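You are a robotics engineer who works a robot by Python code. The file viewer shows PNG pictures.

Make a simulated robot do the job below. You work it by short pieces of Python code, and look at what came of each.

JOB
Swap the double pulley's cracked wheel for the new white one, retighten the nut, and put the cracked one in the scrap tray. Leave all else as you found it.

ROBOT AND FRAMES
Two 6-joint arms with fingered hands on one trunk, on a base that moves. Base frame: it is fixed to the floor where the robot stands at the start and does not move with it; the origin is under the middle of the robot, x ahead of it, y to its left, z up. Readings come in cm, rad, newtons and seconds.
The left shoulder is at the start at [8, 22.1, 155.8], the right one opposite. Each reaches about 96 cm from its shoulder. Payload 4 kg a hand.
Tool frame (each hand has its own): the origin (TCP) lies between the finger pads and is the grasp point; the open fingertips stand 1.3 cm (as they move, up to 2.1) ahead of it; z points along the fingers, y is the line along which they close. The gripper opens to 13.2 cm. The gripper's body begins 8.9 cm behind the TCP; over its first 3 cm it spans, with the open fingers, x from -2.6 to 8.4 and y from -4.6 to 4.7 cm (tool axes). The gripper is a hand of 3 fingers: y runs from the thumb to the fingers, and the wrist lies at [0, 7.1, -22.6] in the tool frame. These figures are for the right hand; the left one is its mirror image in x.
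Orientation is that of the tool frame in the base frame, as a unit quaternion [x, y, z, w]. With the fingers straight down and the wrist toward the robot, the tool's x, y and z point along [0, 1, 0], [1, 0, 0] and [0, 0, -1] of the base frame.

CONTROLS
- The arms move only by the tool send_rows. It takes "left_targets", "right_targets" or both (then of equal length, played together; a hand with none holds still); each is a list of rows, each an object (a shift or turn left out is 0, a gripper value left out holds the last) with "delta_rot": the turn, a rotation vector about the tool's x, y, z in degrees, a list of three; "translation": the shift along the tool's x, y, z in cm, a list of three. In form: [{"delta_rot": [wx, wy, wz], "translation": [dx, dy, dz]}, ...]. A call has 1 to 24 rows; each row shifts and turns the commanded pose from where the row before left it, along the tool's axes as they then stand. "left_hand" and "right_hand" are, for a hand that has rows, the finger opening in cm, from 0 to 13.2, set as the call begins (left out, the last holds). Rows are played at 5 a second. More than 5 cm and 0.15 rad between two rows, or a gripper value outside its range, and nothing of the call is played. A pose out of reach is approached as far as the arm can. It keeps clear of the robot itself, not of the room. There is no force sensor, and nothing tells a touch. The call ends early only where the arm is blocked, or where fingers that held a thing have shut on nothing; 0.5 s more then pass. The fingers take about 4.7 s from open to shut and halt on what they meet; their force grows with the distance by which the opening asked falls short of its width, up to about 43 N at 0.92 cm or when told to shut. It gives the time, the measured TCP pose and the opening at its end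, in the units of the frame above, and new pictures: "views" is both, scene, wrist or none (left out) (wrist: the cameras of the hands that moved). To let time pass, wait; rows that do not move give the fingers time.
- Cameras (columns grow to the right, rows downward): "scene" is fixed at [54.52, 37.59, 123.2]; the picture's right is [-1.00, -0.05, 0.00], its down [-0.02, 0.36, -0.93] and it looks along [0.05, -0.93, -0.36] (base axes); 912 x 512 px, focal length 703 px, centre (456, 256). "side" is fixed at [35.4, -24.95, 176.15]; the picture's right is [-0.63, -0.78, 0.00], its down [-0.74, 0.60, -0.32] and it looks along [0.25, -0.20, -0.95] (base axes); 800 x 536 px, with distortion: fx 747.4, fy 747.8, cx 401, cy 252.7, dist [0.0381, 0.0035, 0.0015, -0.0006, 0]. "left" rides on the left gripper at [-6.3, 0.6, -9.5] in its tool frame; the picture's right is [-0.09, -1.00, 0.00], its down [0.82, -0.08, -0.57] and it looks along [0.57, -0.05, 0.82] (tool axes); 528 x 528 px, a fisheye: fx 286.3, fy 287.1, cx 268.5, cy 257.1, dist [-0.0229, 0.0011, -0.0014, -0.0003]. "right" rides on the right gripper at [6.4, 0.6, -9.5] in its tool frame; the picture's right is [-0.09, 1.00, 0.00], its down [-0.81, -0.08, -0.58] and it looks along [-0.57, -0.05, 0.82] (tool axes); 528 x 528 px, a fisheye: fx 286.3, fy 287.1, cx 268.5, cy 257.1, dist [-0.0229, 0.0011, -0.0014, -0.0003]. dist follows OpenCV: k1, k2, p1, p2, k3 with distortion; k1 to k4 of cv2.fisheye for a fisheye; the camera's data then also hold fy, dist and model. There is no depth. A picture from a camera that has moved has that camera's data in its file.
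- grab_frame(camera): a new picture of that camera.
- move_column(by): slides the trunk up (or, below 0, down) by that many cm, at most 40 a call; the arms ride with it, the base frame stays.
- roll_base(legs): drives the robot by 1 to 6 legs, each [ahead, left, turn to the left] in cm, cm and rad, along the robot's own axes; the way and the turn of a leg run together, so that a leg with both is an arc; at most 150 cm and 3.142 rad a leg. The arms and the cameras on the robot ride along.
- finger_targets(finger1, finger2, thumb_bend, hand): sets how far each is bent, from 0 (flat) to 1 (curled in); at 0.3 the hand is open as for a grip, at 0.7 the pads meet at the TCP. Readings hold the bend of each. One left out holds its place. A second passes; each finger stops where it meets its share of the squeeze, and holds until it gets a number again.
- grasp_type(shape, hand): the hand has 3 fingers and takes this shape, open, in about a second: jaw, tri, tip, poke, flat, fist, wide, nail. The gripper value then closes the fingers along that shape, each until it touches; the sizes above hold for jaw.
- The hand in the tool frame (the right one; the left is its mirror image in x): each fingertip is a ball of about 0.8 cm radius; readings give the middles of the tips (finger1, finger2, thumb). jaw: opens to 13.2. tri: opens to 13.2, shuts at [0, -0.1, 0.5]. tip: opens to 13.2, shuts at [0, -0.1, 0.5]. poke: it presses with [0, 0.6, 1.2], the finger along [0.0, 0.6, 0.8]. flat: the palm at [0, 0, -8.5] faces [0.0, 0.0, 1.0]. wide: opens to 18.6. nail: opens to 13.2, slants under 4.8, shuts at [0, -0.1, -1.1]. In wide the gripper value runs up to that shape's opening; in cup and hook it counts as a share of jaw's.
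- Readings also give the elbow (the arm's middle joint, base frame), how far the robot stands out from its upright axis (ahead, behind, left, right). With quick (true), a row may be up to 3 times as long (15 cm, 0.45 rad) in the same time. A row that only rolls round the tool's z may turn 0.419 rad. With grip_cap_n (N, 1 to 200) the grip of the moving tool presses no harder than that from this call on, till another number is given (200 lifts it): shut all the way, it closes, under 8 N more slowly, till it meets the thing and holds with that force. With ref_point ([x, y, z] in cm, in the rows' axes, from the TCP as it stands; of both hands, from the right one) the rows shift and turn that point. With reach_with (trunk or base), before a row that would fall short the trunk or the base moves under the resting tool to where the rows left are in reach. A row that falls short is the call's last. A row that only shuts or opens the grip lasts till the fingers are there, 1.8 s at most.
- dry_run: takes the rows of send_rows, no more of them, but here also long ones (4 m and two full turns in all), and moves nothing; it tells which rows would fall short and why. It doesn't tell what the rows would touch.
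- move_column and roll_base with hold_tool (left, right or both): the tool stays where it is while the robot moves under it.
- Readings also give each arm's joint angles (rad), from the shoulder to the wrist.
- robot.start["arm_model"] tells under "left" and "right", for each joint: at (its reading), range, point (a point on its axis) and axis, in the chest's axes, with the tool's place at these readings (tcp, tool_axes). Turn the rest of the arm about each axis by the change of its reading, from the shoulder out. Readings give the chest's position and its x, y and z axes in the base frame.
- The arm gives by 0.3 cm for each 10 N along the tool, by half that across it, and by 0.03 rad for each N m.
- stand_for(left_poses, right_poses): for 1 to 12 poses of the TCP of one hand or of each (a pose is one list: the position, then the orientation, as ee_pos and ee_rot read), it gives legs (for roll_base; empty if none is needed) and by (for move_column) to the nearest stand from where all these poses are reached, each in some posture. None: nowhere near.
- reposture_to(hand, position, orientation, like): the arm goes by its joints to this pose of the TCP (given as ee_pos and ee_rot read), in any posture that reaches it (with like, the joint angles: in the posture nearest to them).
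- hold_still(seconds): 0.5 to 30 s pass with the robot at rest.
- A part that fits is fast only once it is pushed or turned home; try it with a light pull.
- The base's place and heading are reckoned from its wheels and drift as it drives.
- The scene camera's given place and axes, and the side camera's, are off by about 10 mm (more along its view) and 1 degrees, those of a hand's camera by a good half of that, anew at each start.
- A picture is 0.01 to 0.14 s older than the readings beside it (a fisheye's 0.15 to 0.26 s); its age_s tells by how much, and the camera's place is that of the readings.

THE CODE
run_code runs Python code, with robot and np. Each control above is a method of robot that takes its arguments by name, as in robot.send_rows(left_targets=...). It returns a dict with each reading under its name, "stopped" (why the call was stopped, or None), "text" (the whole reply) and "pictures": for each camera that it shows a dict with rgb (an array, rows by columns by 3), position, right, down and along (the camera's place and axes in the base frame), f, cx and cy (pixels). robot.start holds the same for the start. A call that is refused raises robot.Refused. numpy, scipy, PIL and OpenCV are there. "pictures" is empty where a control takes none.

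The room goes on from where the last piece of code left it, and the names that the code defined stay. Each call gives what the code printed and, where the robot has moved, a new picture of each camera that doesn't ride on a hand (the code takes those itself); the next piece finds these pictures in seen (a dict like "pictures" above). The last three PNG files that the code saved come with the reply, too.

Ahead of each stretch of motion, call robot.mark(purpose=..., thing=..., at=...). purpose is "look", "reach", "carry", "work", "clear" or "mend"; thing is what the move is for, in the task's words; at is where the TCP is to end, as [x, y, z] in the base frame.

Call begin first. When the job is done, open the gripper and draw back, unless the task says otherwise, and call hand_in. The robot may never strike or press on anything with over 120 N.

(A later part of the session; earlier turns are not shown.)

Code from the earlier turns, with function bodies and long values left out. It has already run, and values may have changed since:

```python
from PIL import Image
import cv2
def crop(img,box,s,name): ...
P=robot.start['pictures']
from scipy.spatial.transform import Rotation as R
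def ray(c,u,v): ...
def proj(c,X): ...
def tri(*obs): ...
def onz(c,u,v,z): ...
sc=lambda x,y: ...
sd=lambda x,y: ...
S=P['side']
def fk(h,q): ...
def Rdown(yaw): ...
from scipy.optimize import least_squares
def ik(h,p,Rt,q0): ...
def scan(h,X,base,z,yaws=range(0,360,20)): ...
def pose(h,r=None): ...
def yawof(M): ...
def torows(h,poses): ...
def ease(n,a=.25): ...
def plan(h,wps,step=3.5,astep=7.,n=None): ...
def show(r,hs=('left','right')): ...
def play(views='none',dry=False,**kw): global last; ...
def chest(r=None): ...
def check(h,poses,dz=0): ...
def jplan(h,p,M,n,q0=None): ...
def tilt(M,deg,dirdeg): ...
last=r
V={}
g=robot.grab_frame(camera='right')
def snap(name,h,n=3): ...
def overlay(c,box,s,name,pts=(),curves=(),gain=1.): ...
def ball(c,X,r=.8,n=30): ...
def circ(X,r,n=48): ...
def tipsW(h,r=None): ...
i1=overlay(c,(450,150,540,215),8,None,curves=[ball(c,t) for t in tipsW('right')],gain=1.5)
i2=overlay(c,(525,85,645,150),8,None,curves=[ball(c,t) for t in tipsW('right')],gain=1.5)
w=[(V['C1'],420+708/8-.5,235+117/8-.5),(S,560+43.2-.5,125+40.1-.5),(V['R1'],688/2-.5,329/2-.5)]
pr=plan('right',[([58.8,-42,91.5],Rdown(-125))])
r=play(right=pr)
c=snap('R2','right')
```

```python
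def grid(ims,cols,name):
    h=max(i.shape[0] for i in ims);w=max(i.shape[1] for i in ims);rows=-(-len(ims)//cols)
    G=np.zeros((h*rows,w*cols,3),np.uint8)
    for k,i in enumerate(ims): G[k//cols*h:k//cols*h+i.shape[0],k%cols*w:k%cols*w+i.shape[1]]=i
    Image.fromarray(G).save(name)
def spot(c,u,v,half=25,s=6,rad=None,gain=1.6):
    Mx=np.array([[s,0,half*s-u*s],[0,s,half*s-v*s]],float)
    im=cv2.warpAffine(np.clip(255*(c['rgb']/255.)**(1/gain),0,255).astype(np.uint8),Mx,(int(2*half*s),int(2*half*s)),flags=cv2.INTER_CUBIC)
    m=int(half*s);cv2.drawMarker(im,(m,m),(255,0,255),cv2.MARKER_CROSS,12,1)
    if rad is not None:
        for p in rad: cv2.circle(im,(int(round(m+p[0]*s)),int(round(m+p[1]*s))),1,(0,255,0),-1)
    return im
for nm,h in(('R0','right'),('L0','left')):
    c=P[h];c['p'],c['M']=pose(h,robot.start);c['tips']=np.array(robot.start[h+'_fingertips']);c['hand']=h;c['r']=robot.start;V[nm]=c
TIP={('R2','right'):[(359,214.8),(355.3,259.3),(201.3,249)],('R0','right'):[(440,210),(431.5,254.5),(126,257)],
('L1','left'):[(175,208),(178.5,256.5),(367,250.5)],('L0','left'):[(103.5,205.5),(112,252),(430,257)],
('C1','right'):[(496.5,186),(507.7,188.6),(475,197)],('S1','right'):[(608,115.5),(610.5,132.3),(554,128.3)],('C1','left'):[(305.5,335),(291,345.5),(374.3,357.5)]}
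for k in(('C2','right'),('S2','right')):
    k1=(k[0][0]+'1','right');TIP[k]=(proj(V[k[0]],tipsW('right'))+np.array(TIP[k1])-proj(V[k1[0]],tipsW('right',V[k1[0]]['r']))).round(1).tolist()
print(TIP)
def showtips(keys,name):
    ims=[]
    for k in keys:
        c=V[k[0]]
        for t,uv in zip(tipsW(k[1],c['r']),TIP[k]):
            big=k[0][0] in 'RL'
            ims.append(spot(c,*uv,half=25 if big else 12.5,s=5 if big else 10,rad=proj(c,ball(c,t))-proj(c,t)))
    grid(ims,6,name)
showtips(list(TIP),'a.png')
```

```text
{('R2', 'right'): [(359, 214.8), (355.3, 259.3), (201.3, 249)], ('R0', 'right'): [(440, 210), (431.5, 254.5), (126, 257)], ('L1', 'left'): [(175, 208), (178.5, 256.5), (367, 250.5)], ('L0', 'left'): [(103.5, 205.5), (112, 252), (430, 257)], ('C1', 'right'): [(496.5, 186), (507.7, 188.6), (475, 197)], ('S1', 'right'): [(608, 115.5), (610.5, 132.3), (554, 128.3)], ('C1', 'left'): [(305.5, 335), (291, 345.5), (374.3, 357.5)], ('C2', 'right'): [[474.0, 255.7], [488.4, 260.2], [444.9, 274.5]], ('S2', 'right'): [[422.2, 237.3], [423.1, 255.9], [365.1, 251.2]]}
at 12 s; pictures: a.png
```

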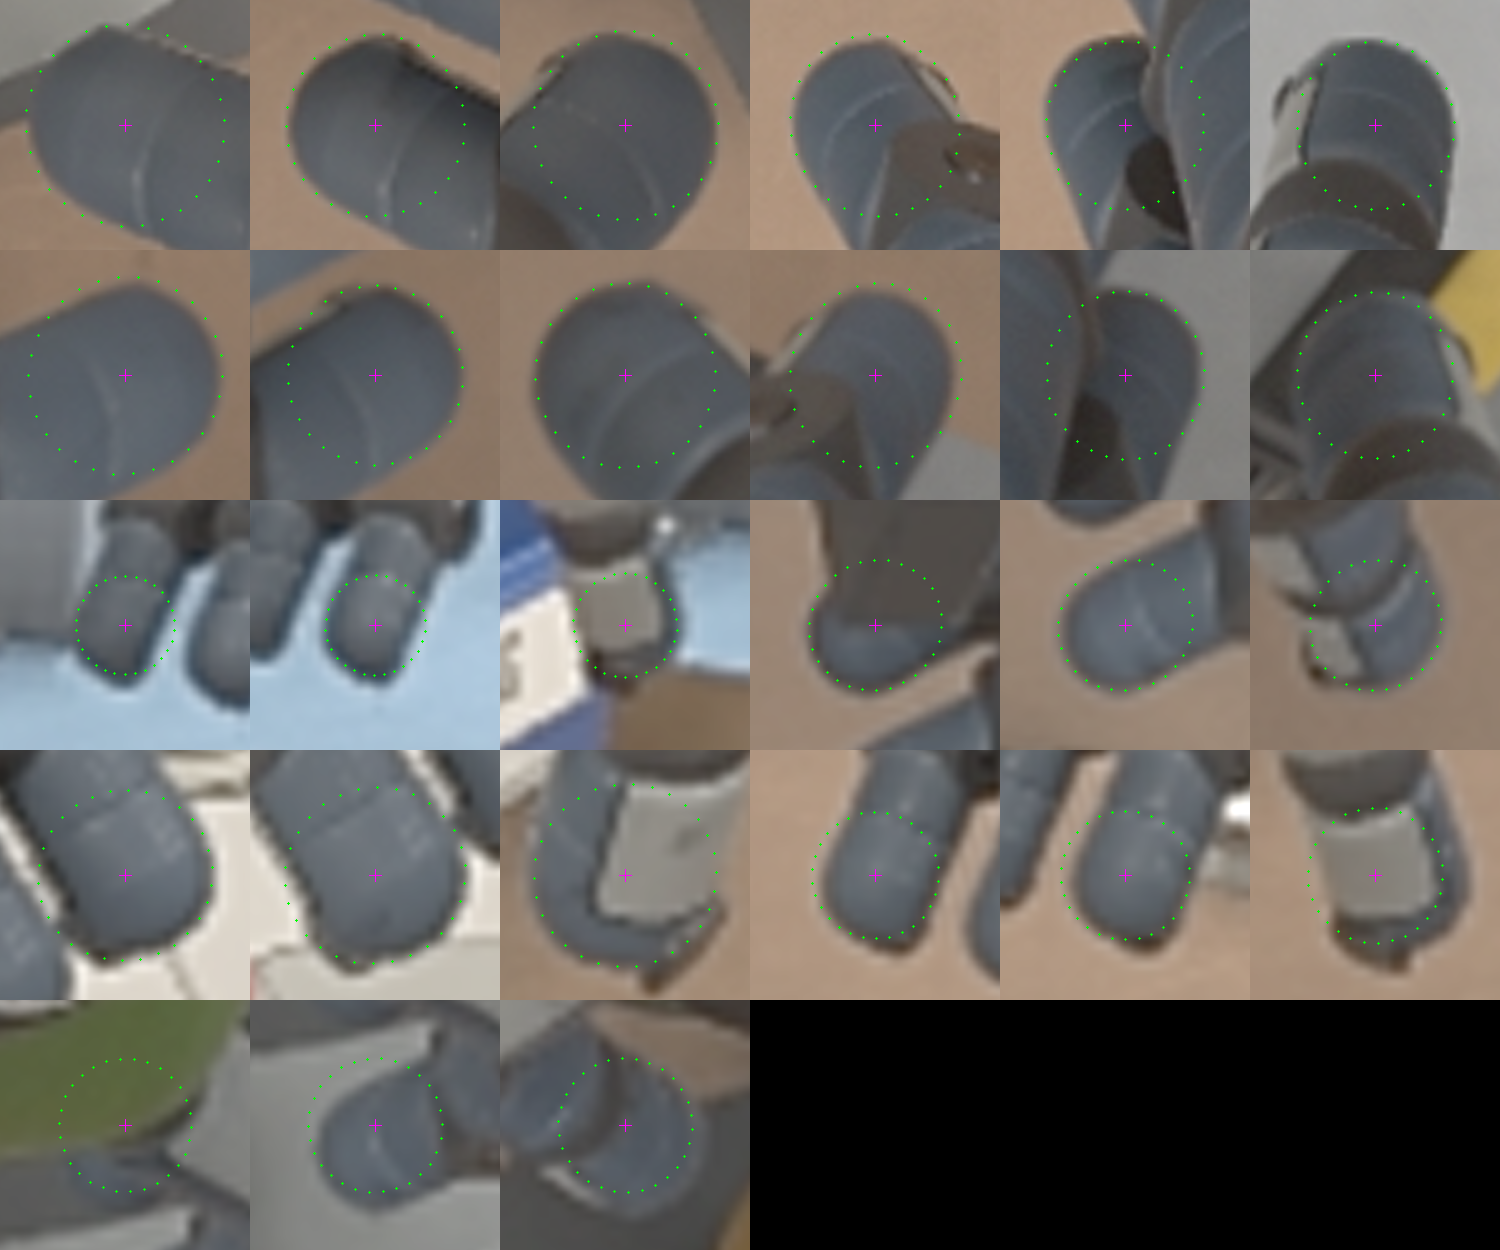

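```python
TIP[('C2','right')]=(np.array(TIP[('C2','right')])+[[.4,.5],[.5,.3],[1.5,.5]]).tolist()
TIP[('S2','right')]=(np.array(TIP[('S2','right')])+[[.8,1.8],[.8,1.8],[1.2,2]]).tolist()
TIP[('C1','right')]=(np.array(TIP[('C1','right')])+[0,.3]).tolist()
OBS={}
def ob(v,x0,y0,s,**k):
    for n,(x,y) in k.items(): OBS[(v,n)]=np.array([x0+(x+.5)/s-.5,y0+(y+.5)/s-.5])
ob('C1',400,270,7,nut=(475,216),pin=(586,178),scrL=(309,692),scrR=(727,233),c1=(86,611),c2=(606,728),c3=(937,306),pegA=(726,349),pegE=(688,259))
ob('C1',420,235,8,new=(708,117))
ob('S1',325,205,6,nut=(428,362),pin=(659,308),scrL=(122,543),scrR=(990,261),c1=(110,328),c2=(246,739),c3=(1017,483),c4=(860,85),pegA=(781,422),pegE=(895,286),pegB=(715,245),eye=(807,315))
ob('S1',560,125,10,new=(432,401))
ob('R2',130,60,4,nut=(576,599),pin=(897,459),scrL=(239,590),scrR=(1194,287),c1=(186,352),c2=(396,757),c3=(1174,515),c4=(1087,57),pegE=(1105,314),pegB=(916,247),eye=(1012,338))
ob('R1',0,0,2,new=(688,329),c1=(107,573),c4=(291,491),c3=(382,625),bR=(174,443))
ob('R2',0,0,2,bR=(641,49))
ob('S1',0,0,1,bR=(424,197),bL=(116,253));ob('C1',0,0,1,bR=(423,309),bL=(176,471))
def showobs(name,keys=None):
    ims=[]
    for k in keys or OBS:
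        im=spot(V[k[0]],*OBS[k],half=10,s=9);cv2.putText(im,k[0]+' '+k[1],(2,14),0,.5,(0,255,0));ims.append(im)
    grid(ims,8,name)
showobs('a.png')
def camT(c): return np.array(c['position'],float),R.from_matrix(np.stack([c['right'],c['down'],c['along']],1)).as_matrix()
HE0={'right':(np.array([6.35,.56,-9.55]),R.from_matrix(np.array([[-.093,.9956,0],[-.814,-.076,-.576],[-.573,-.053,.8175]]).T).as_matrix()),
     'left':(np.array([-6.35,.6,-9.55]),R.from_matrix(np.array([[-.092,-.9957,0],[.814,-.076,-.576],[.573,-.053,.8175]]).T).as_matrix())}
def mk(c,p,M): 
    d=dict(c);d.update(position=p,right=M[:,0],down=M[:,1],along=M[:,2]);return d
def pert(T,x): return T[0]+x[:3],R.from_rotvec(x[3:]).as_matrix()@T[1]
def mul(A,B): return A[0]+A[1]@B[0],A[1]@B[1]
def key(v,h): return (V[v]['r']['clock'],h)
EXTRA=lambda X:[(X[a][2]-X['c1'][2])/.01 for a in('c2','c3','c4')]+[(X['scrL'][2]-X['scrR'][2])/.02]
PT={};SIG={}
def bundle(verbose=True):
    global PT,CAL,TP
    names=sorted({n for v,n in OBS if sum(m==n for w,m in OBS)>1})
    T0={}
    for v,h in list(TIP)+[(v,V[v]['hand']) for v,n in OBS if 'hand' in V[v]]: T0[key(v,h)]=pose(h,V[v]['r'])
    for v,c in V.items():
        if 'hand' in c and key(v,c['hand']) in T0:
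            h=c['hand'];p,M=camT(c);M2=M@HE0[h][1].T;p1,M1=pose(h,c['r']);Mm=R.from_matrix([M1,M2]).mean().as_matrix()
            T0[key(v,h)]=((p1+p-Mm@HE0[h][0])/2,Mm)
    ks=list(T0);C0={'C':camT(V['C1']),'S':camT(V['S1']),'right':HE0['right'],'left':HE0['left']}
    X0=np.array([PT[n] if n in PT else tri(*[(V[v],*OBS[(v,m)]) for v,m in OBS if m==n])[0] for n in names])
    def unpack(x):
        cal={k:pert(C0[k],x[6*i:6*i+6]) for i,k in enumerate(C0)}
        tp={k:pert(T0[k],x[24+6*i:30+6*i]) for i,k in enumerate(ks)}
        return cal,tp,dict(zip(names,x[24+6*len(ks):].reshape(-1,3)))
    vs=sorted({v for v,n in OBS}|{v for v,h in TIP});VN={v:[n for w,n in OBS if w==v and n in names] for v in vs}
    def f(x,rep=False):
        cal,tp,X=unpack(x);res=[x[:12]/np.tile([1,1,1,.017,.017,.017],2),x[12:24]/np.tile([.4,.4,.4,.008,.008,.008],2),x[24:24+6*len(ks)]/np.tile([.06,.06,.06,.002,.002,.002],len(ks)),EXTRA(X)]
        for v in vs:
            c=V[v];cc=mk(c,*(mul(tp[key(v,c['hand'])],cal[c['hand']]) if 'hand' in c else cal[v[0]]))
            if VN[v]:
                e=proj(cc,[X[n] for n in VN[v]])-[OBS[(v,n)] for n in VN[v]];res.append(e.ravel()/.4)
                if rep: print(v,{n:float(np.linalg.norm(k).round(1)) for n,k in zip(VN[v],e)})
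            for h in('left','right'):
                if (v,h) in TIP:
                    p,M=tp[key(v,h)];e=proj(cc,np.array(c['r'][h+'_fingertips'])@M.T+p)-TIP[(v,h)];res.append(e.ravel()/(1.2 if 'hand' in c else .7))
                    if rep: print(v,h,'tips',e.round(1).tolist())
        return np.concatenate(res)
    s=least_squares(f,np.r_[np.zeros(24+6*len(ks)),X0.ravel()],loss='soft_l1',f_scale=2,x_scale='jac',max_nfev=30)
    CAL,TP,PT=unpack(s.x);f(s.x,verbose)
    sd_=np.sqrt(np.diag(np.linalg.inv(s.jac.T@s.jac)))
    print(s.x[:24].reshape(4,6).round(3))
    for i,n in enumerate(names): print(n,PT[n].round(2),sd_[24+6*len(ks)+3*i:][:3].round(2))
    if verbose:
        for k in ks: print(k,TP[k][0].round(2),(TP[k][0]-T0[k][0]).round(2))
def cam(v):
    c=V[v]
    if 'hand' not in c: return mk(c,*CAL[v[0]])
    h=c['hand'];k=key(v,h)
    if k in TP: T=TP[k]
    else:
        p,M=camT(c);Mm=R.from_matrix([c['M'],M@HE0[h][1].T]).mean().as_matrix();T=((c['p']+p-Mm@HE0[h][0])/2,Mm)
    d=mk(c,*mul(T,CAL[h]));d['T']=T;return d
bundle()
```

```text
C1 {'nut': 0.1, 'pin': 0.2, 'scrL': 0.2, 'scrR': 0.3, 'c1': 0.6, 'c2': 0.2, 'c3': 0.2, 'pegA': 0.0, 'pegE': 0.2, 'new': 0.3, 'bR': 0.3, 'bL': 0.1}
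C1 left tips [[1.2, -0.0], [0.1, 0.6], [-1.0, -1.0]]
C1 right tips [[-1.4, 0.3], [-0.3, 0.0], [0.9, -1.0]]
C2 right tips [[-0.4, 0.3], [0.4, 0.2], [1.2, -0.7]]
L0 left tips [[-1.1, 0.9], [1.1, 0.5], [-0.6, 0.5]]
L1 left tips [[0.1, -1.4], [0.1, -0.2], [0.2, -0.3]]
R0 right tips [[-0.2, 1.0], [-0.7, -1.3], [-0.9, 1.8]]
R1 {'new': 0.3, 'c1': 0.4, 'c4': 1.0, 'c3': 0.2, 'bR': 0.8}
R2 {'nut': 0.2, 'pin': 0.1, 'scrL': 0.2, 'scrR': 0.1, 'c1': 0.2, 'c2': 0.2, 'c3': 0.4, 'c4': 0.2, 'pegE': 0.2, 'pegB': 0.2, 'eye': 0.1, 'bR': 0.4}
R2 right tips [[-1.8, -3.3], [-1.4, 0.7], [0.9, 0.5]]
S1 {'nut': 0.5, 'pin': 0.1, 'scrL': 0.2, 'scrR': 0.1, 'c1': 0.1, 'c2': 0.3, 'c3': 0.2, 'c4': 0.7, 'pegA': 0.0, 'pegE': 0.3, 'pegB': 0.3, 'eye': 0.1, 'new': 0.6, 'bR': 1.0, 'bL': 0.2}
S1 right tips [[-0.8, 0.4], [-0.2, 1.2], [0.5, -0.8]]
S2 right tips [[0.3, -0.4], [0.9, 0.2], [1.6, -1.7]]
[[ 0.178  0.973  0.874  0.003 -0.004  0.01 ]
 [ 0.525 -0.434  0.024  0.009 -0.004 -0.   ]
 [ 0.176 -0.427 -0.327  0.004  0.003  0.002]
 [ 0.19   0.132  0.166 -0.003 -0.    -0.002]]
bL [ 85.14 -14.73  80.56] [0.12 0.19 0.14]
bR [ 65.41 -51.92  80.43] [0.07 0.11 0.08]
c1 [ 65.26 -37.82  80.5 ] [0.07 0.11 0.07]
c2 [ 55.98 -34.43  80.5 ] [0.08 0.12 0.07]
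c3 [ 49.74 -51.24  80.5 ] [0.07 0.1  0.07]
c4 [ 59.02 -54.71  80.49] [0.06 0.11 0.07]
eye [ 55.51 -49.97  81.1 ] [0.07 0.1  0.12]
new [ 53.19 -74.07  81.35] [0.08 0.11 0.1 ]
nut [ 58.59 -41.67  86.69] [0.06 0.1  0.07]
pegA [ 53.98 -47.94  81.03] [0.07 0.12 0.1 ]
pegB [ 58.05 -49.39  81.14] [0.07 0.11 0.14]
pegE [ 54.78 -51.92  81.06] [0.07 0.1  0.09]
pin [ 56.74 -46.55  85.25] [0.06 0.1  0.07]
scrL [ 61.1  -34.97  80.7 ] [0.07 0.12 0.07]
scrR [ 53.98 -54.08  80.7 ] [0.07 0.11 0.07]
(11.9, 'right') [ 58.84 -42.15  91.6 ] [-0.02 -0.25 -0.01]
(0.0, 'right') [ 21.44 -62.48  94.12] [0. 0. 0.]
(9.5, 'left') [ 69.71 -18.07  93.01] [ 0.    0.02 -0.02]
(0.0, 'left') [56.06 -6.7  98.66] [0. 0. 0.]
(9.5, 'right') [ 56.5  -69.83  93.18] [0.02 0.13 0.03]
at 12 s; pictures: a.png
```

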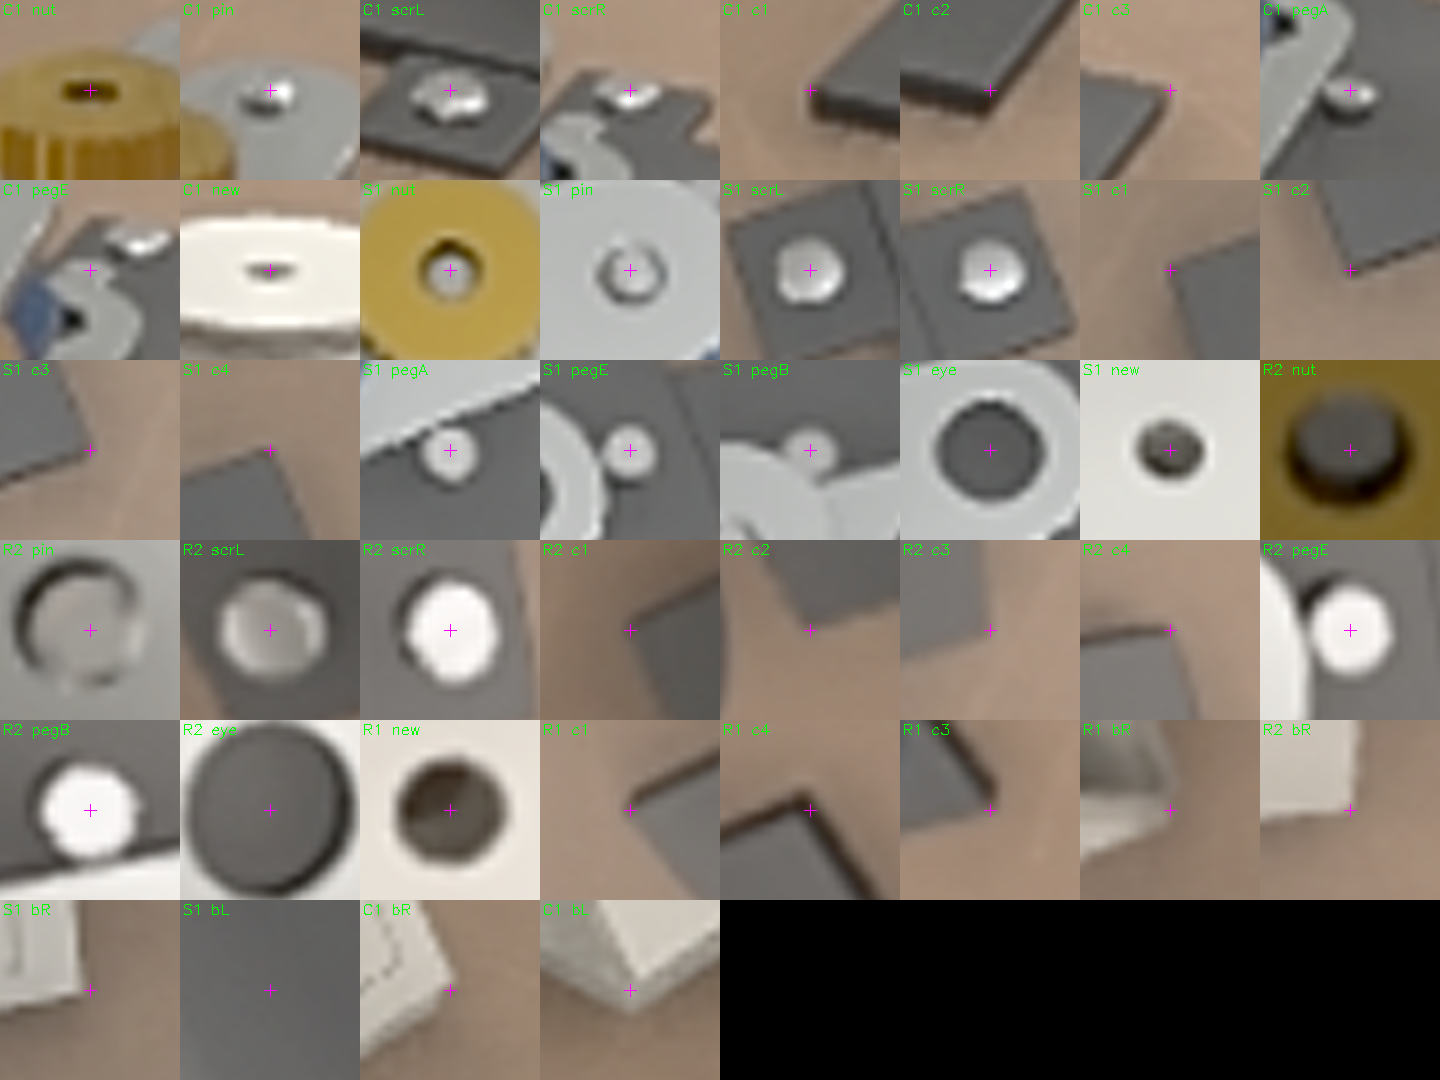

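```python
N=PT['nut'].copy();c=cam('R2')
def px(x0,y0,s,x,y): return x0+(x+.5)/s-.5,y0+(y+.5)/s-.5
rad=lambda c,uv,z,ctr:np.linalg.norm(onz(c,*uv,z)[:2]-ctr[:2]).round(2)
print('nut r',[rad(c,px(130,60,4,*p),N[2],N) for p in[(472,597),(680,597),(578,694)]],'hole',[rad(c,px(130,60,4,*p),N[2],N) for p in[(546,599),(606,599)]])
u=(PT['scrR']-PT['scrL'])[:2];u/=np.linalg.norm(u);w=np.array([-u[1],u[0]]);print(u,np.degrees(np.arctan2(w[1],w[0])))
for p in[(433,530),(520,428),(700,390),(880,355),(988,440),(900,540),(700,633),(897,459)]:
    X=onz(c,*px(130,60,4,*p),85.05)[:2]-N[:2];print(p,(X@u).round(2),(X@w).round(2))
print('new r',[rad(cam('R1'),px(0,0,2,*p),PT['new'][2],PT['new']) for p in[(617,329),(757,329),(688,397),(688,258),(675,329),(701,329)]])
ax=lambda z:[N[0],N[1],z]
i1=overlay(cam('C1'),(435,285,505,360),12,None,curves=[circ(ax(86.69),1.5),circ(ax(85.5),1.5),circ(ax(85.05),.9),circ(ax(85.05),2.1),circ(ax(84.45),2.9),circ(ax(83.05),2.9),circ(ax(81.05),2.9)],gain=1.4)
i2=overlay(cam('C1'),(435,285,505,360),12,None,gain=1.4)
grid([i1,i2],2,'a.png')
```

```text
nut r [np.float64(1.49), np.float64(1.48), np.float64(1.57)] hole [np.float64(0.44), np.float64(0.42)]
[-0.34918948 -0.93705214] -20.43774793831831
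(433, 530) -1.9 1.16
(520, 428) -0.05 2.22
(700, 390) 2.64 1.88
(880, 355) 5.4 1.59
(988, 440) 6.78 -0.22
(900, 540) 4.99 -1.46
(700, 633) 1.44 -1.99
(897, 459) 5.25 -0.11
new r [np.float64(2.85), np.float64(2.99), np.float64(2.99), np.float64(2.93), np.float64(0.51), np.float64(0.56)]
at 12 s; pictures: a.png
```

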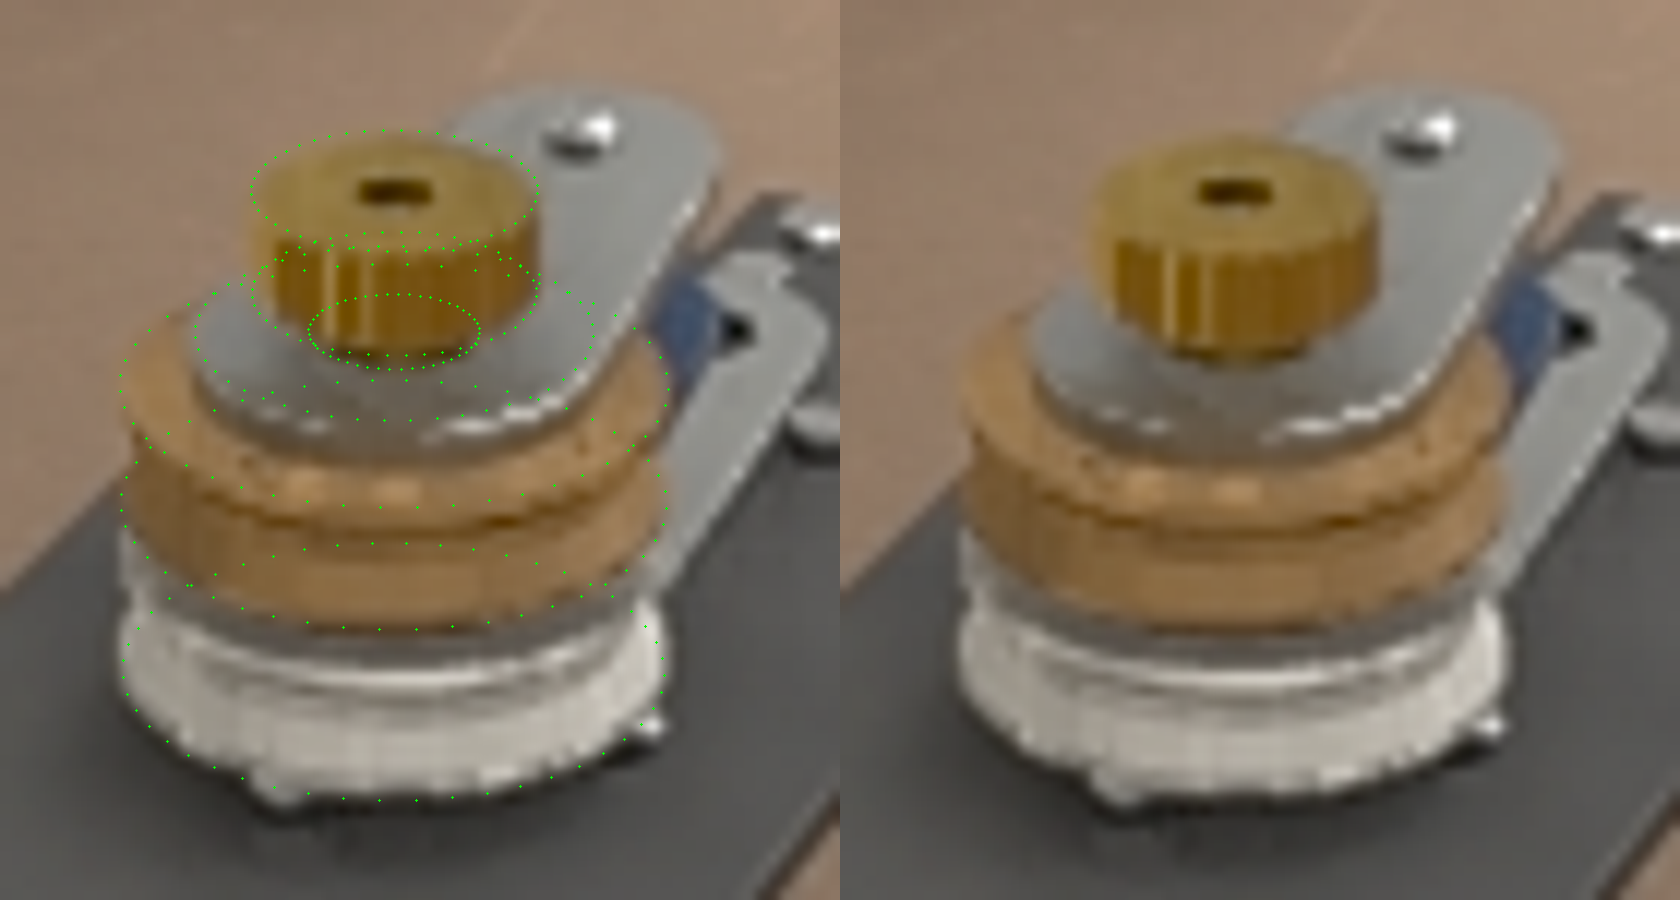

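```python
AX=np.array([58.56,-41.54])
def nutpose(yaw,z,off=(0,.1),ax=None):
    M=Rdown(yaw);a=AX if ax is None else ax
    return np.r_[a,z]-M[:,0]*off[0]-M[:,1]*off[1],M
o=check('right',[nutpose(y,86.6) for y in range(-150,221,10)]);print(o[[0,1,2,17,-5,-4,-3,-2,-1]].round(2))
robot.mark(purpose='reach',thing='nut',at=[58.6,-41.5,86.6])
r=play(right=plan('right',[nutpose(-135,88.2),nutpose(-140,86.6)],step=1.2),right_hand=4.4)
c=snap('R3','right');snap('C3','scene');snap('S3','side')
crop(c['rgb'],(130,60,480,340),4,'a.png');crop(V['C3']['rgb'],(410,260,540,370),8,'b.png')
```

```text
right n 38 max err 0.213 elbow min 0.66 j5 max 1.89 j6 -3.0 3.0 end [-0.6   0.03  0.    1.35 -0.2  -0.67 -3.  ]
[[-0.48  0.05  0.    1.36  0.12 -0.71  3.    0.05]
 [-0.47  0.05  0.    1.35  0.22 -0.73  2.8   0.  ]
 [-0.44  0.06  0.    1.34  0.39 -0.79  2.52  0.  ]
 [-0.49  0.53  0.    0.67  0.09 -1.89  0.13  0.  ]
 [-0.59  0.08  0.    1.33 -0.49 -0.85 -2.33  0.  ]
 [-0.57  0.06  0.    1.34 -0.35 -0.77 -2.58  0.  ]
 [-0.54  0.05  0.    1.36 -0.18 -0.72 -2.87  0.  ]
 [-0.55  0.04  0.    1.36 -0.13 -0.7  -3.    0.08]
 [-0.6   0.03  0.    1.35 -0.2  -0.67 -3.    0.21]]
t 13.5 stopped None chest [11.03, -41.65, 155.77]
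  right [ 58.7  -41.37  86.79] yaw -140.1 z [-0.004 -0.003 -1.   ] err [0.06 0.11 0.19] [-0.16  0.2  -0.05] open 4.24 tips [[1.25, 2.99, 0.53], [-1.18, 2.99, 0.43], [-0.03, -3.07, 0.38]] q [-0.48  0.05  0.    1.36  0.21 -0.74  2.82]
at 13 s; pictures: scene, side, a.png, b.png
```

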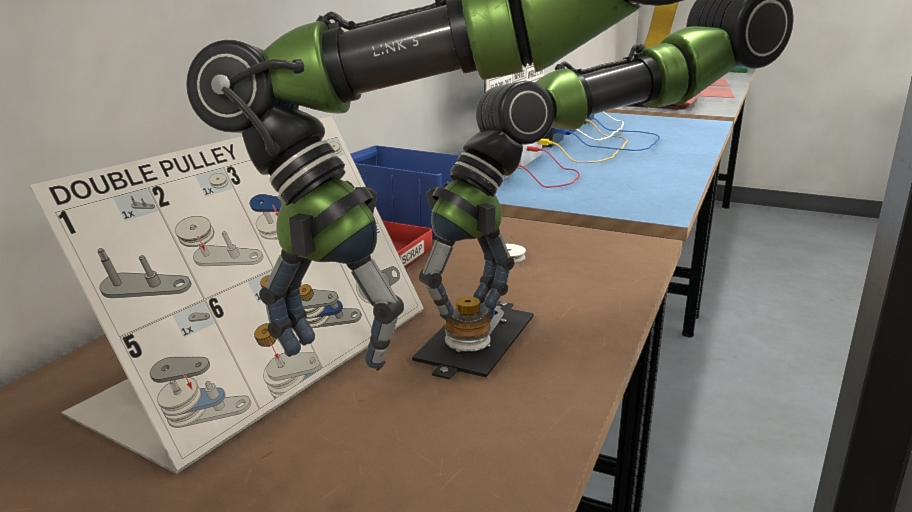

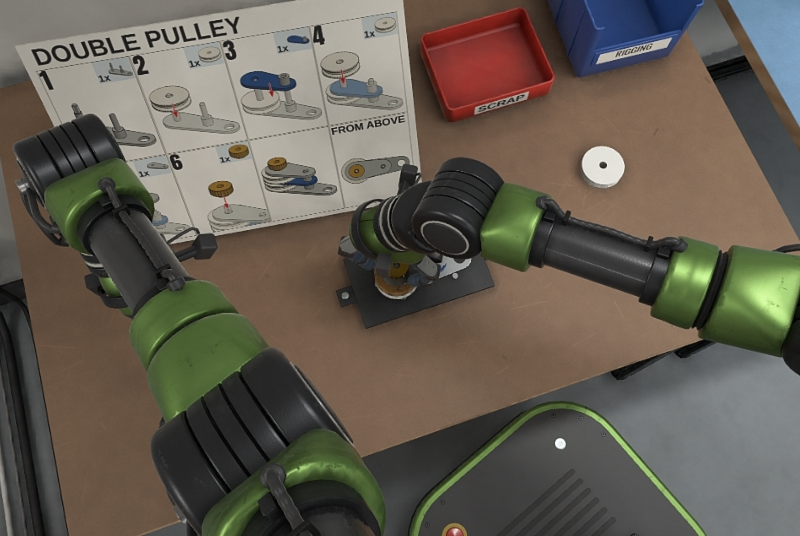

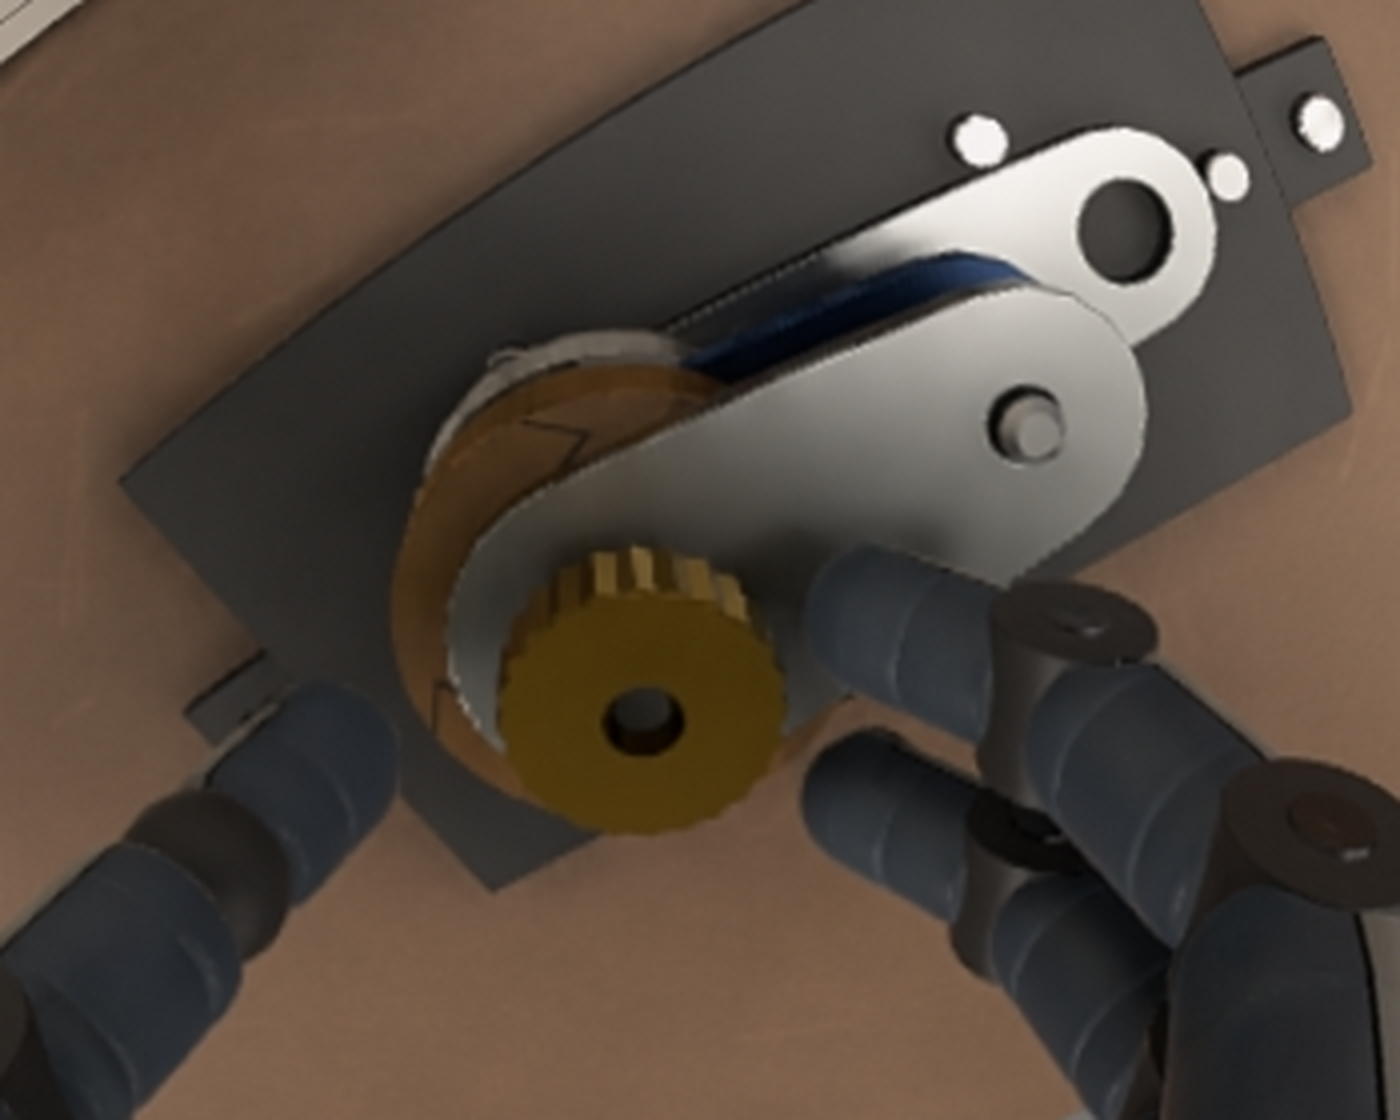

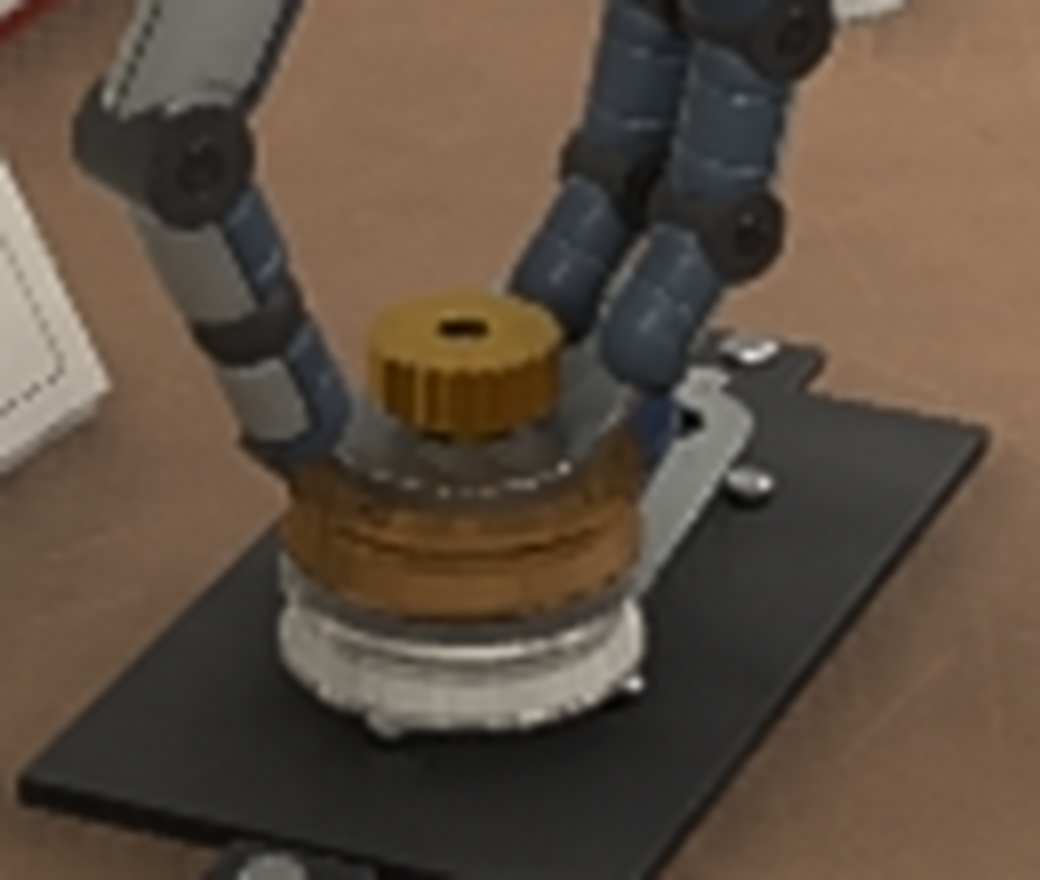

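```python
ob('R3',130,60,4,nut=(643,721),pin=(1037,432),scrR=(1320,123),c1=(118,483),c2=(495,893),c3=(1353,412),pegE=(1227,177),pegB=(981,140),eye=(1125,231))
TIP[('R3','right')]=[px(130,60,4,883,622),px(130,60,4,871,798),px(130,60,4,326,757)]
showtips([('R3','right')],'a.png')
bundle()
def intool(v,X):
    p,M=cam(v)['T'];return M.T@(np.array(X)-p)
print(intool('R2',PT['nut']),intool('R3',PT['nut']))
```

```text
C1 {'nut': 0.1, 'pin': 0.2, 'scrL': 0.2, 'scrR': 0.3, 'c1': 0.5, 'c2': 0.1, 'c3': 0.2, 'pegA': 0.1, 'pegE': 0.3, 'new': 0.3, 'bR': 0.4, 'bL': 0.2}
C1 left tips [[1.1, 0.1], [-0.1, 0.8], [-1.0, -0.9]]
C1 right tips [[-1.4, 0.4], [-0.3, 0.0], [0.8, -0.9]]
C2 right tips [[-0.3, 0.4], [0.5, 0.2], [1.2, -0.8]]
L0 left tips [[-1.1, 0.9], [1.1, 0.5], [-0.6, 0.5]]
L1 left tips [[0.1, -1.4], [0.1, -0.2], [0.2, -0.3]]
R0 right tips [[-0.2, 1.1], [-0.8, -1.2], [-0.8, 1.5]]
R1 {'new': 0.3, 'c1': 0.7, 'c4': 1.0, 'c3': 0.3, 'bR': 0.8}
R2 {'nut': 0.6, 'pin': 0.4, 'scrL': 0.2, 'scrR': 0.2, 'c1': 0.3, 'c2': 0.1, 'c3': 0.4, 'c4': 0.2, 'pegE': 0.1, 'pegB': 0.1, 'eye': 0.1, 'bR': 0.4}
R2 right tips [[-1.7, -3.3], [-1.4, 0.7], [1.0, 0.3]]
R3 {'nut': 0.3, 'pin': 0.4, 'scrR': 0.1, 'c1': 0.4, 'c2': 0.1, 'c3': 0.3, 'pegE': 0.3, 'pegB': 0.1, 'eye': 0.1}
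R3 right tips [[0.1, -3.7], [0.5, 1.4], [-0.4, 1.3]]
S1 {'nut': 0.4, 'pin': 0.2, 'scrL': 0.2, 'scrR': 0.1, 'c1': 0.2, 'c2': 0.3, 'c3': 0.2, 'c4': 0.6, 'pegA': 0.1, 'pegE': 0.4, 'pegB': 0.3, 'eye': 0.1, 'new': 0.6, 'bR': 1.0, 'bL': 0.2}
S1 right tips [[-0.8, 0.4], [-0.3, 1.1], [0.3, -0.8]]
S2 right tips [[0.4, -0.4], [1.0, 0.3], [1.6, -1.8]]
[[ 0.228  0.868  0.818  0.003 -0.004  0.009]
 [ 0.507 -0.684 -0.056  0.01  -0.005 -0.001]
 [ 0.17  -0.449 -0.338  0.003  0.004 -0.   ]
 [ 0.19   0.132  0.166 -0.003 -0.    -0.002]]
bL [ 85.16 -14.86  80.53] [0.11 0.16 0.14]
bR [ 65.41 -52.02  80.42] [0.06 0.07 0.08]
c1 [ 65.28 -37.94  80.48] [0.05 0.07 0.06]
c2 [ 55.99 -34.54  80.48] [0.06 0.08 0.06]
c3 [ 49.73 -51.34  80.48] [0.06 0.07 0.06]
c4 [ 59.02 -54.81  80.48] [0.06 0.07 0.06]
eye [ 55.51 -50.07  81.07] [0.06 0.06 0.11]
new [ 53.19 -74.15  81.34] [0.08 0.08 0.1 ]
nut [ 58.6  -41.81  86.62] [0.05 0.06 0.06]
pegA [ 53.99 -48.05  81.01] [0.06 0.09 0.09]
pegB [ 58.05 -49.5   81.13] [0.06 0.07 0.13]
pegE [ 54.79 -52.01  81.03] [0.06 0.07 0.08]
pin [ 56.73 -46.68  85.24] [0.05 0.06 0.06]
scrL [ 61.11 -35.09  80.68] [0.06 0.08 0.06]
scrR [ 53.97 -54.18  80.68] [0.06 0.07 0.06]
(11.9, 'right') [ 58.85 -42.29  91.56] [-0.02 -0.39 -0.05]
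(0.0, 'right') [ 21.44 -62.48  94.12] [0. 0. 0.]
(9.5, 'left') [ 69.7  -18.09  93.02] [-0.    0.01 -0.  ]
(0.0, 'left') [56.06 -6.7  98.66] [0. 0. 0.]
(9.5, 'right') [ 56.5  -69.89  93.17] [0.01 0.06 0.02]
(13.5, 'right') [ 58.71 -41.32  86.76] [0.01 0.06 0.03]
[-0.49173821 -0.28220903  4.93442028] [0.30174603 0.40289873 0.13802541]
at 13 s; pictures: a.png
```

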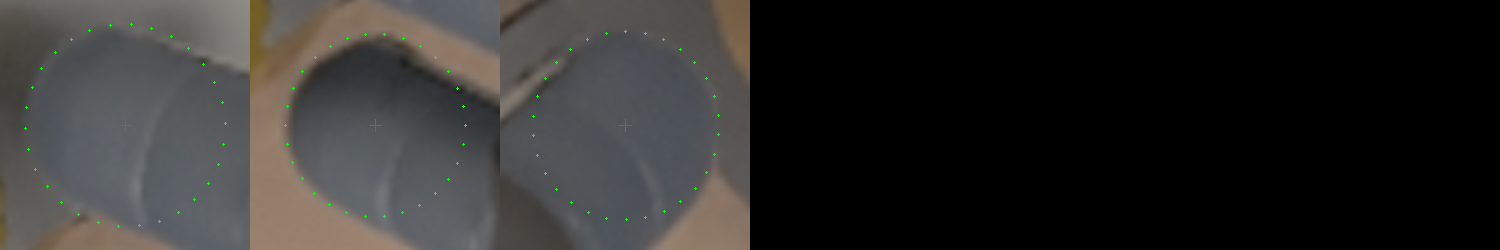

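```python
def flow(a,b,uvs,win=15):
    g=lambda c:cv2.cvtColor(c['rgb'],cv2.COLOR_RGB2GRAY)
    p=np.array(uvs,np.float32).reshape(-1,1,2)
    q,st,er=cv2.calcOpticalFlowPyrLK(g(a),g(b),p,None,winSize=(win,win),maxLevel=2)
    return (q-p).reshape(-1,2)
c=snap('R3b','right');print(flow(V['R3'],c,[OBS[('R3',n)] for n in('nut','pin','scrR','eye','c1')]).round(2),c['age_s'],c['position'],V['R3']['position'])
c=snap('L3','left');print(flow(V['L1'],c,[(42,72),(43,199),(104,150),(122,15)]).round(2),c['position'],V['L1']['position'])
print(flow(V['C1'],V['C2'],[(385,312),(222,84),(280,329)]).round(2),flow(V['C1'],V['C3'],[(385,312),(222,84),(280,329)]).round(2))
print(flow(V['S1'],V['S2'],[(205,243),(560,443),(280,470),(110,185)]).round(2),flow(V['S1'],V['S3'],[(205,243),(560,443),(280,470),(110,185)]).round(2))
for v in('R0','R1','R2','R3'):
    r=V[v]['r'];cc,A=chest(r);a,b,_=fk('right',r['right_joint angles']);print(v,r['right_joint angles'],r['right_ee_pos'],(A@a+cc).round(2),a.round(2),r['robot x, y, heading'],r['chest axes'],r['left_ee_pos'])
for k in TP:
    if k[1]=='right': print(k,yawof(TP[k][1]).round(2),TP[k][1][:,2].round(4))
```

```text
[[-0.02  0.06]
 [-0.11 -0.01]
 [-0.01 -0.  ]
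 [ 0.31 -0.01]
 [ 0.43 -0.1 ]] 0.218 [ 62.38 -46.59  96.23] [ 62.38 -46.59  96.23]
[[-0.02 -0.12]
 [-0.23 -0.07]
 [-0.29 -0.13]
 [-0.17  0.14]] [ 68.11 -23.86 102.63] [ 68.09 -24.15 102.59]
[[-0.    1.16]
 [-0.34  0.51]
 [-0.29  0.86]] [[ 0.17  0.91]
 [-0.11  0.5 ]
 [-0.    0.72]]
[[-0.85  1.14]
 [-0.08 -0.03]
 [-2.12  2.97]
 [-1.23  1.6 ]] [[-0.68  1.11]
 [-0.07 -0.03]
 [-1.76  2.84]
 [-1.05  1.58]]
R0 [1.103, 0.188, 0.0, 1.41, -0.648, -1.887, -1.218] [21.47, -62.44, 94.09] [ 21.12 -62.21  94.36] [ 21.01 -62.1  -61.38] [0.35, -0.03, -0.0] [[1.0, 0.0, -0.0023], [0.0, 1.0, 0.0017], [0.0023, -0.0017, 1.0]] [55.97, -6.65, 98.64]
R1 [0.335, -0.068, 0.0, 1.681, 0.675, -1.424, 1.812] [56.43, -69.95, 93.08] [ 56.39 -69.88  93.28] [ 45.5  -27.84 -62.41] [10.37, -41.73, -0.003] [[1.0, -0.0041, -0.0029], [0.0041, 1.0, 0.0013], [0.0029, -0.0013, 1.0]] [69.66, -18.13, 93.05]
R2 [-0.428, 0.038, 0.0, 1.52, 0.401, -0.972, 2.482] [58.88, -41.95, 91.66] [ 58.54 -41.73  91.62] [ 47.68   0.13 -64.02] [10.37, -41.72, -0.003] [[1.0, -0.0039, -0.0028], [0.0039, 1.0, -0.0005], [0.0028, 0.0005, 1.0]] [69.64, -17.85, 93.07]
R3 [-0.483, 0.052, 0.0, 1.36, 0.206, -0.737, 2.82] [58.7, -41.37, 86.79] [ 58.5  -41.19  86.78] [ 47.65   0.67 -68.86] [10.37, -41.72, -0.003] [[1.0, -0.0039, -0.0027], [0.0039, 1.0, -0.0004], [0.0027, 0.0004, 1.0]] [69.64, -17.86, 93.07]
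(11.9, 'right') -125.53 [-0.0021 -0.0071 -1.    ]
(0.0, 'right') -0.04 [-0.0011  0.001  -1.    ]
(9.5, 'right') -125.42 [-0.0014  0.0024 -1.    ]
(13.5, 'right') -139.78 [-0.0022 -0.0025 -1.    ]
at 13 s; pictures: none, as the robot has not moved
```

```python
def wait(s=.5):
    global last
    last=robot.hold_still(seconds=s);return last
show(wait(.5))
c=snap('R4','right');print(flow(V['R3'],c,[OBS[('R3',n)] for n in('nut','pin','scrR','eye','c1')]).round(2),c['age_s'],c['position'])
```

```text
t 14.0 stopped None chest [11.02, -41.66, 155.77]
  left [ 69.63 -17.87  93.08] yaw -20.6 z [-0.002 -0.008 -1.   ] err [-0.03  0.26  0.03] [-0.16  0.03  0.  ] open 6.45 tips [[-1.24, 4.03, 0.61], [1.18, 4.06, 0.61], [-0.04, -4.09, 0.46]] q [-0.    0.62  0.    0.71 -0.24 -1.99 -0.38]
  right [ 58.68 -41.39  86.78] yaw -140.1 z [-0.004 -0.003 -1.   ] err [0.04 0.09 0.18] [-0.16  0.2  -0.05] open 4.24 tips [[1.25, 2.99, 0.53], [-1.18, 2.99, 0.43], [-0.03, -3.07, 0.38]] q [-0.48  0.05  0.    1.36  0.2  -0.74  2.82]
[[-1.3   2.15]
 [-0.26 -0.56]
 [ 0.08 -2.51]
 [ 0.16 -1.54]
 [-1.36  1.58]] 0.228 [ 62.36 -46.61  96.23]
at 14 s; pictures: scene, side
```

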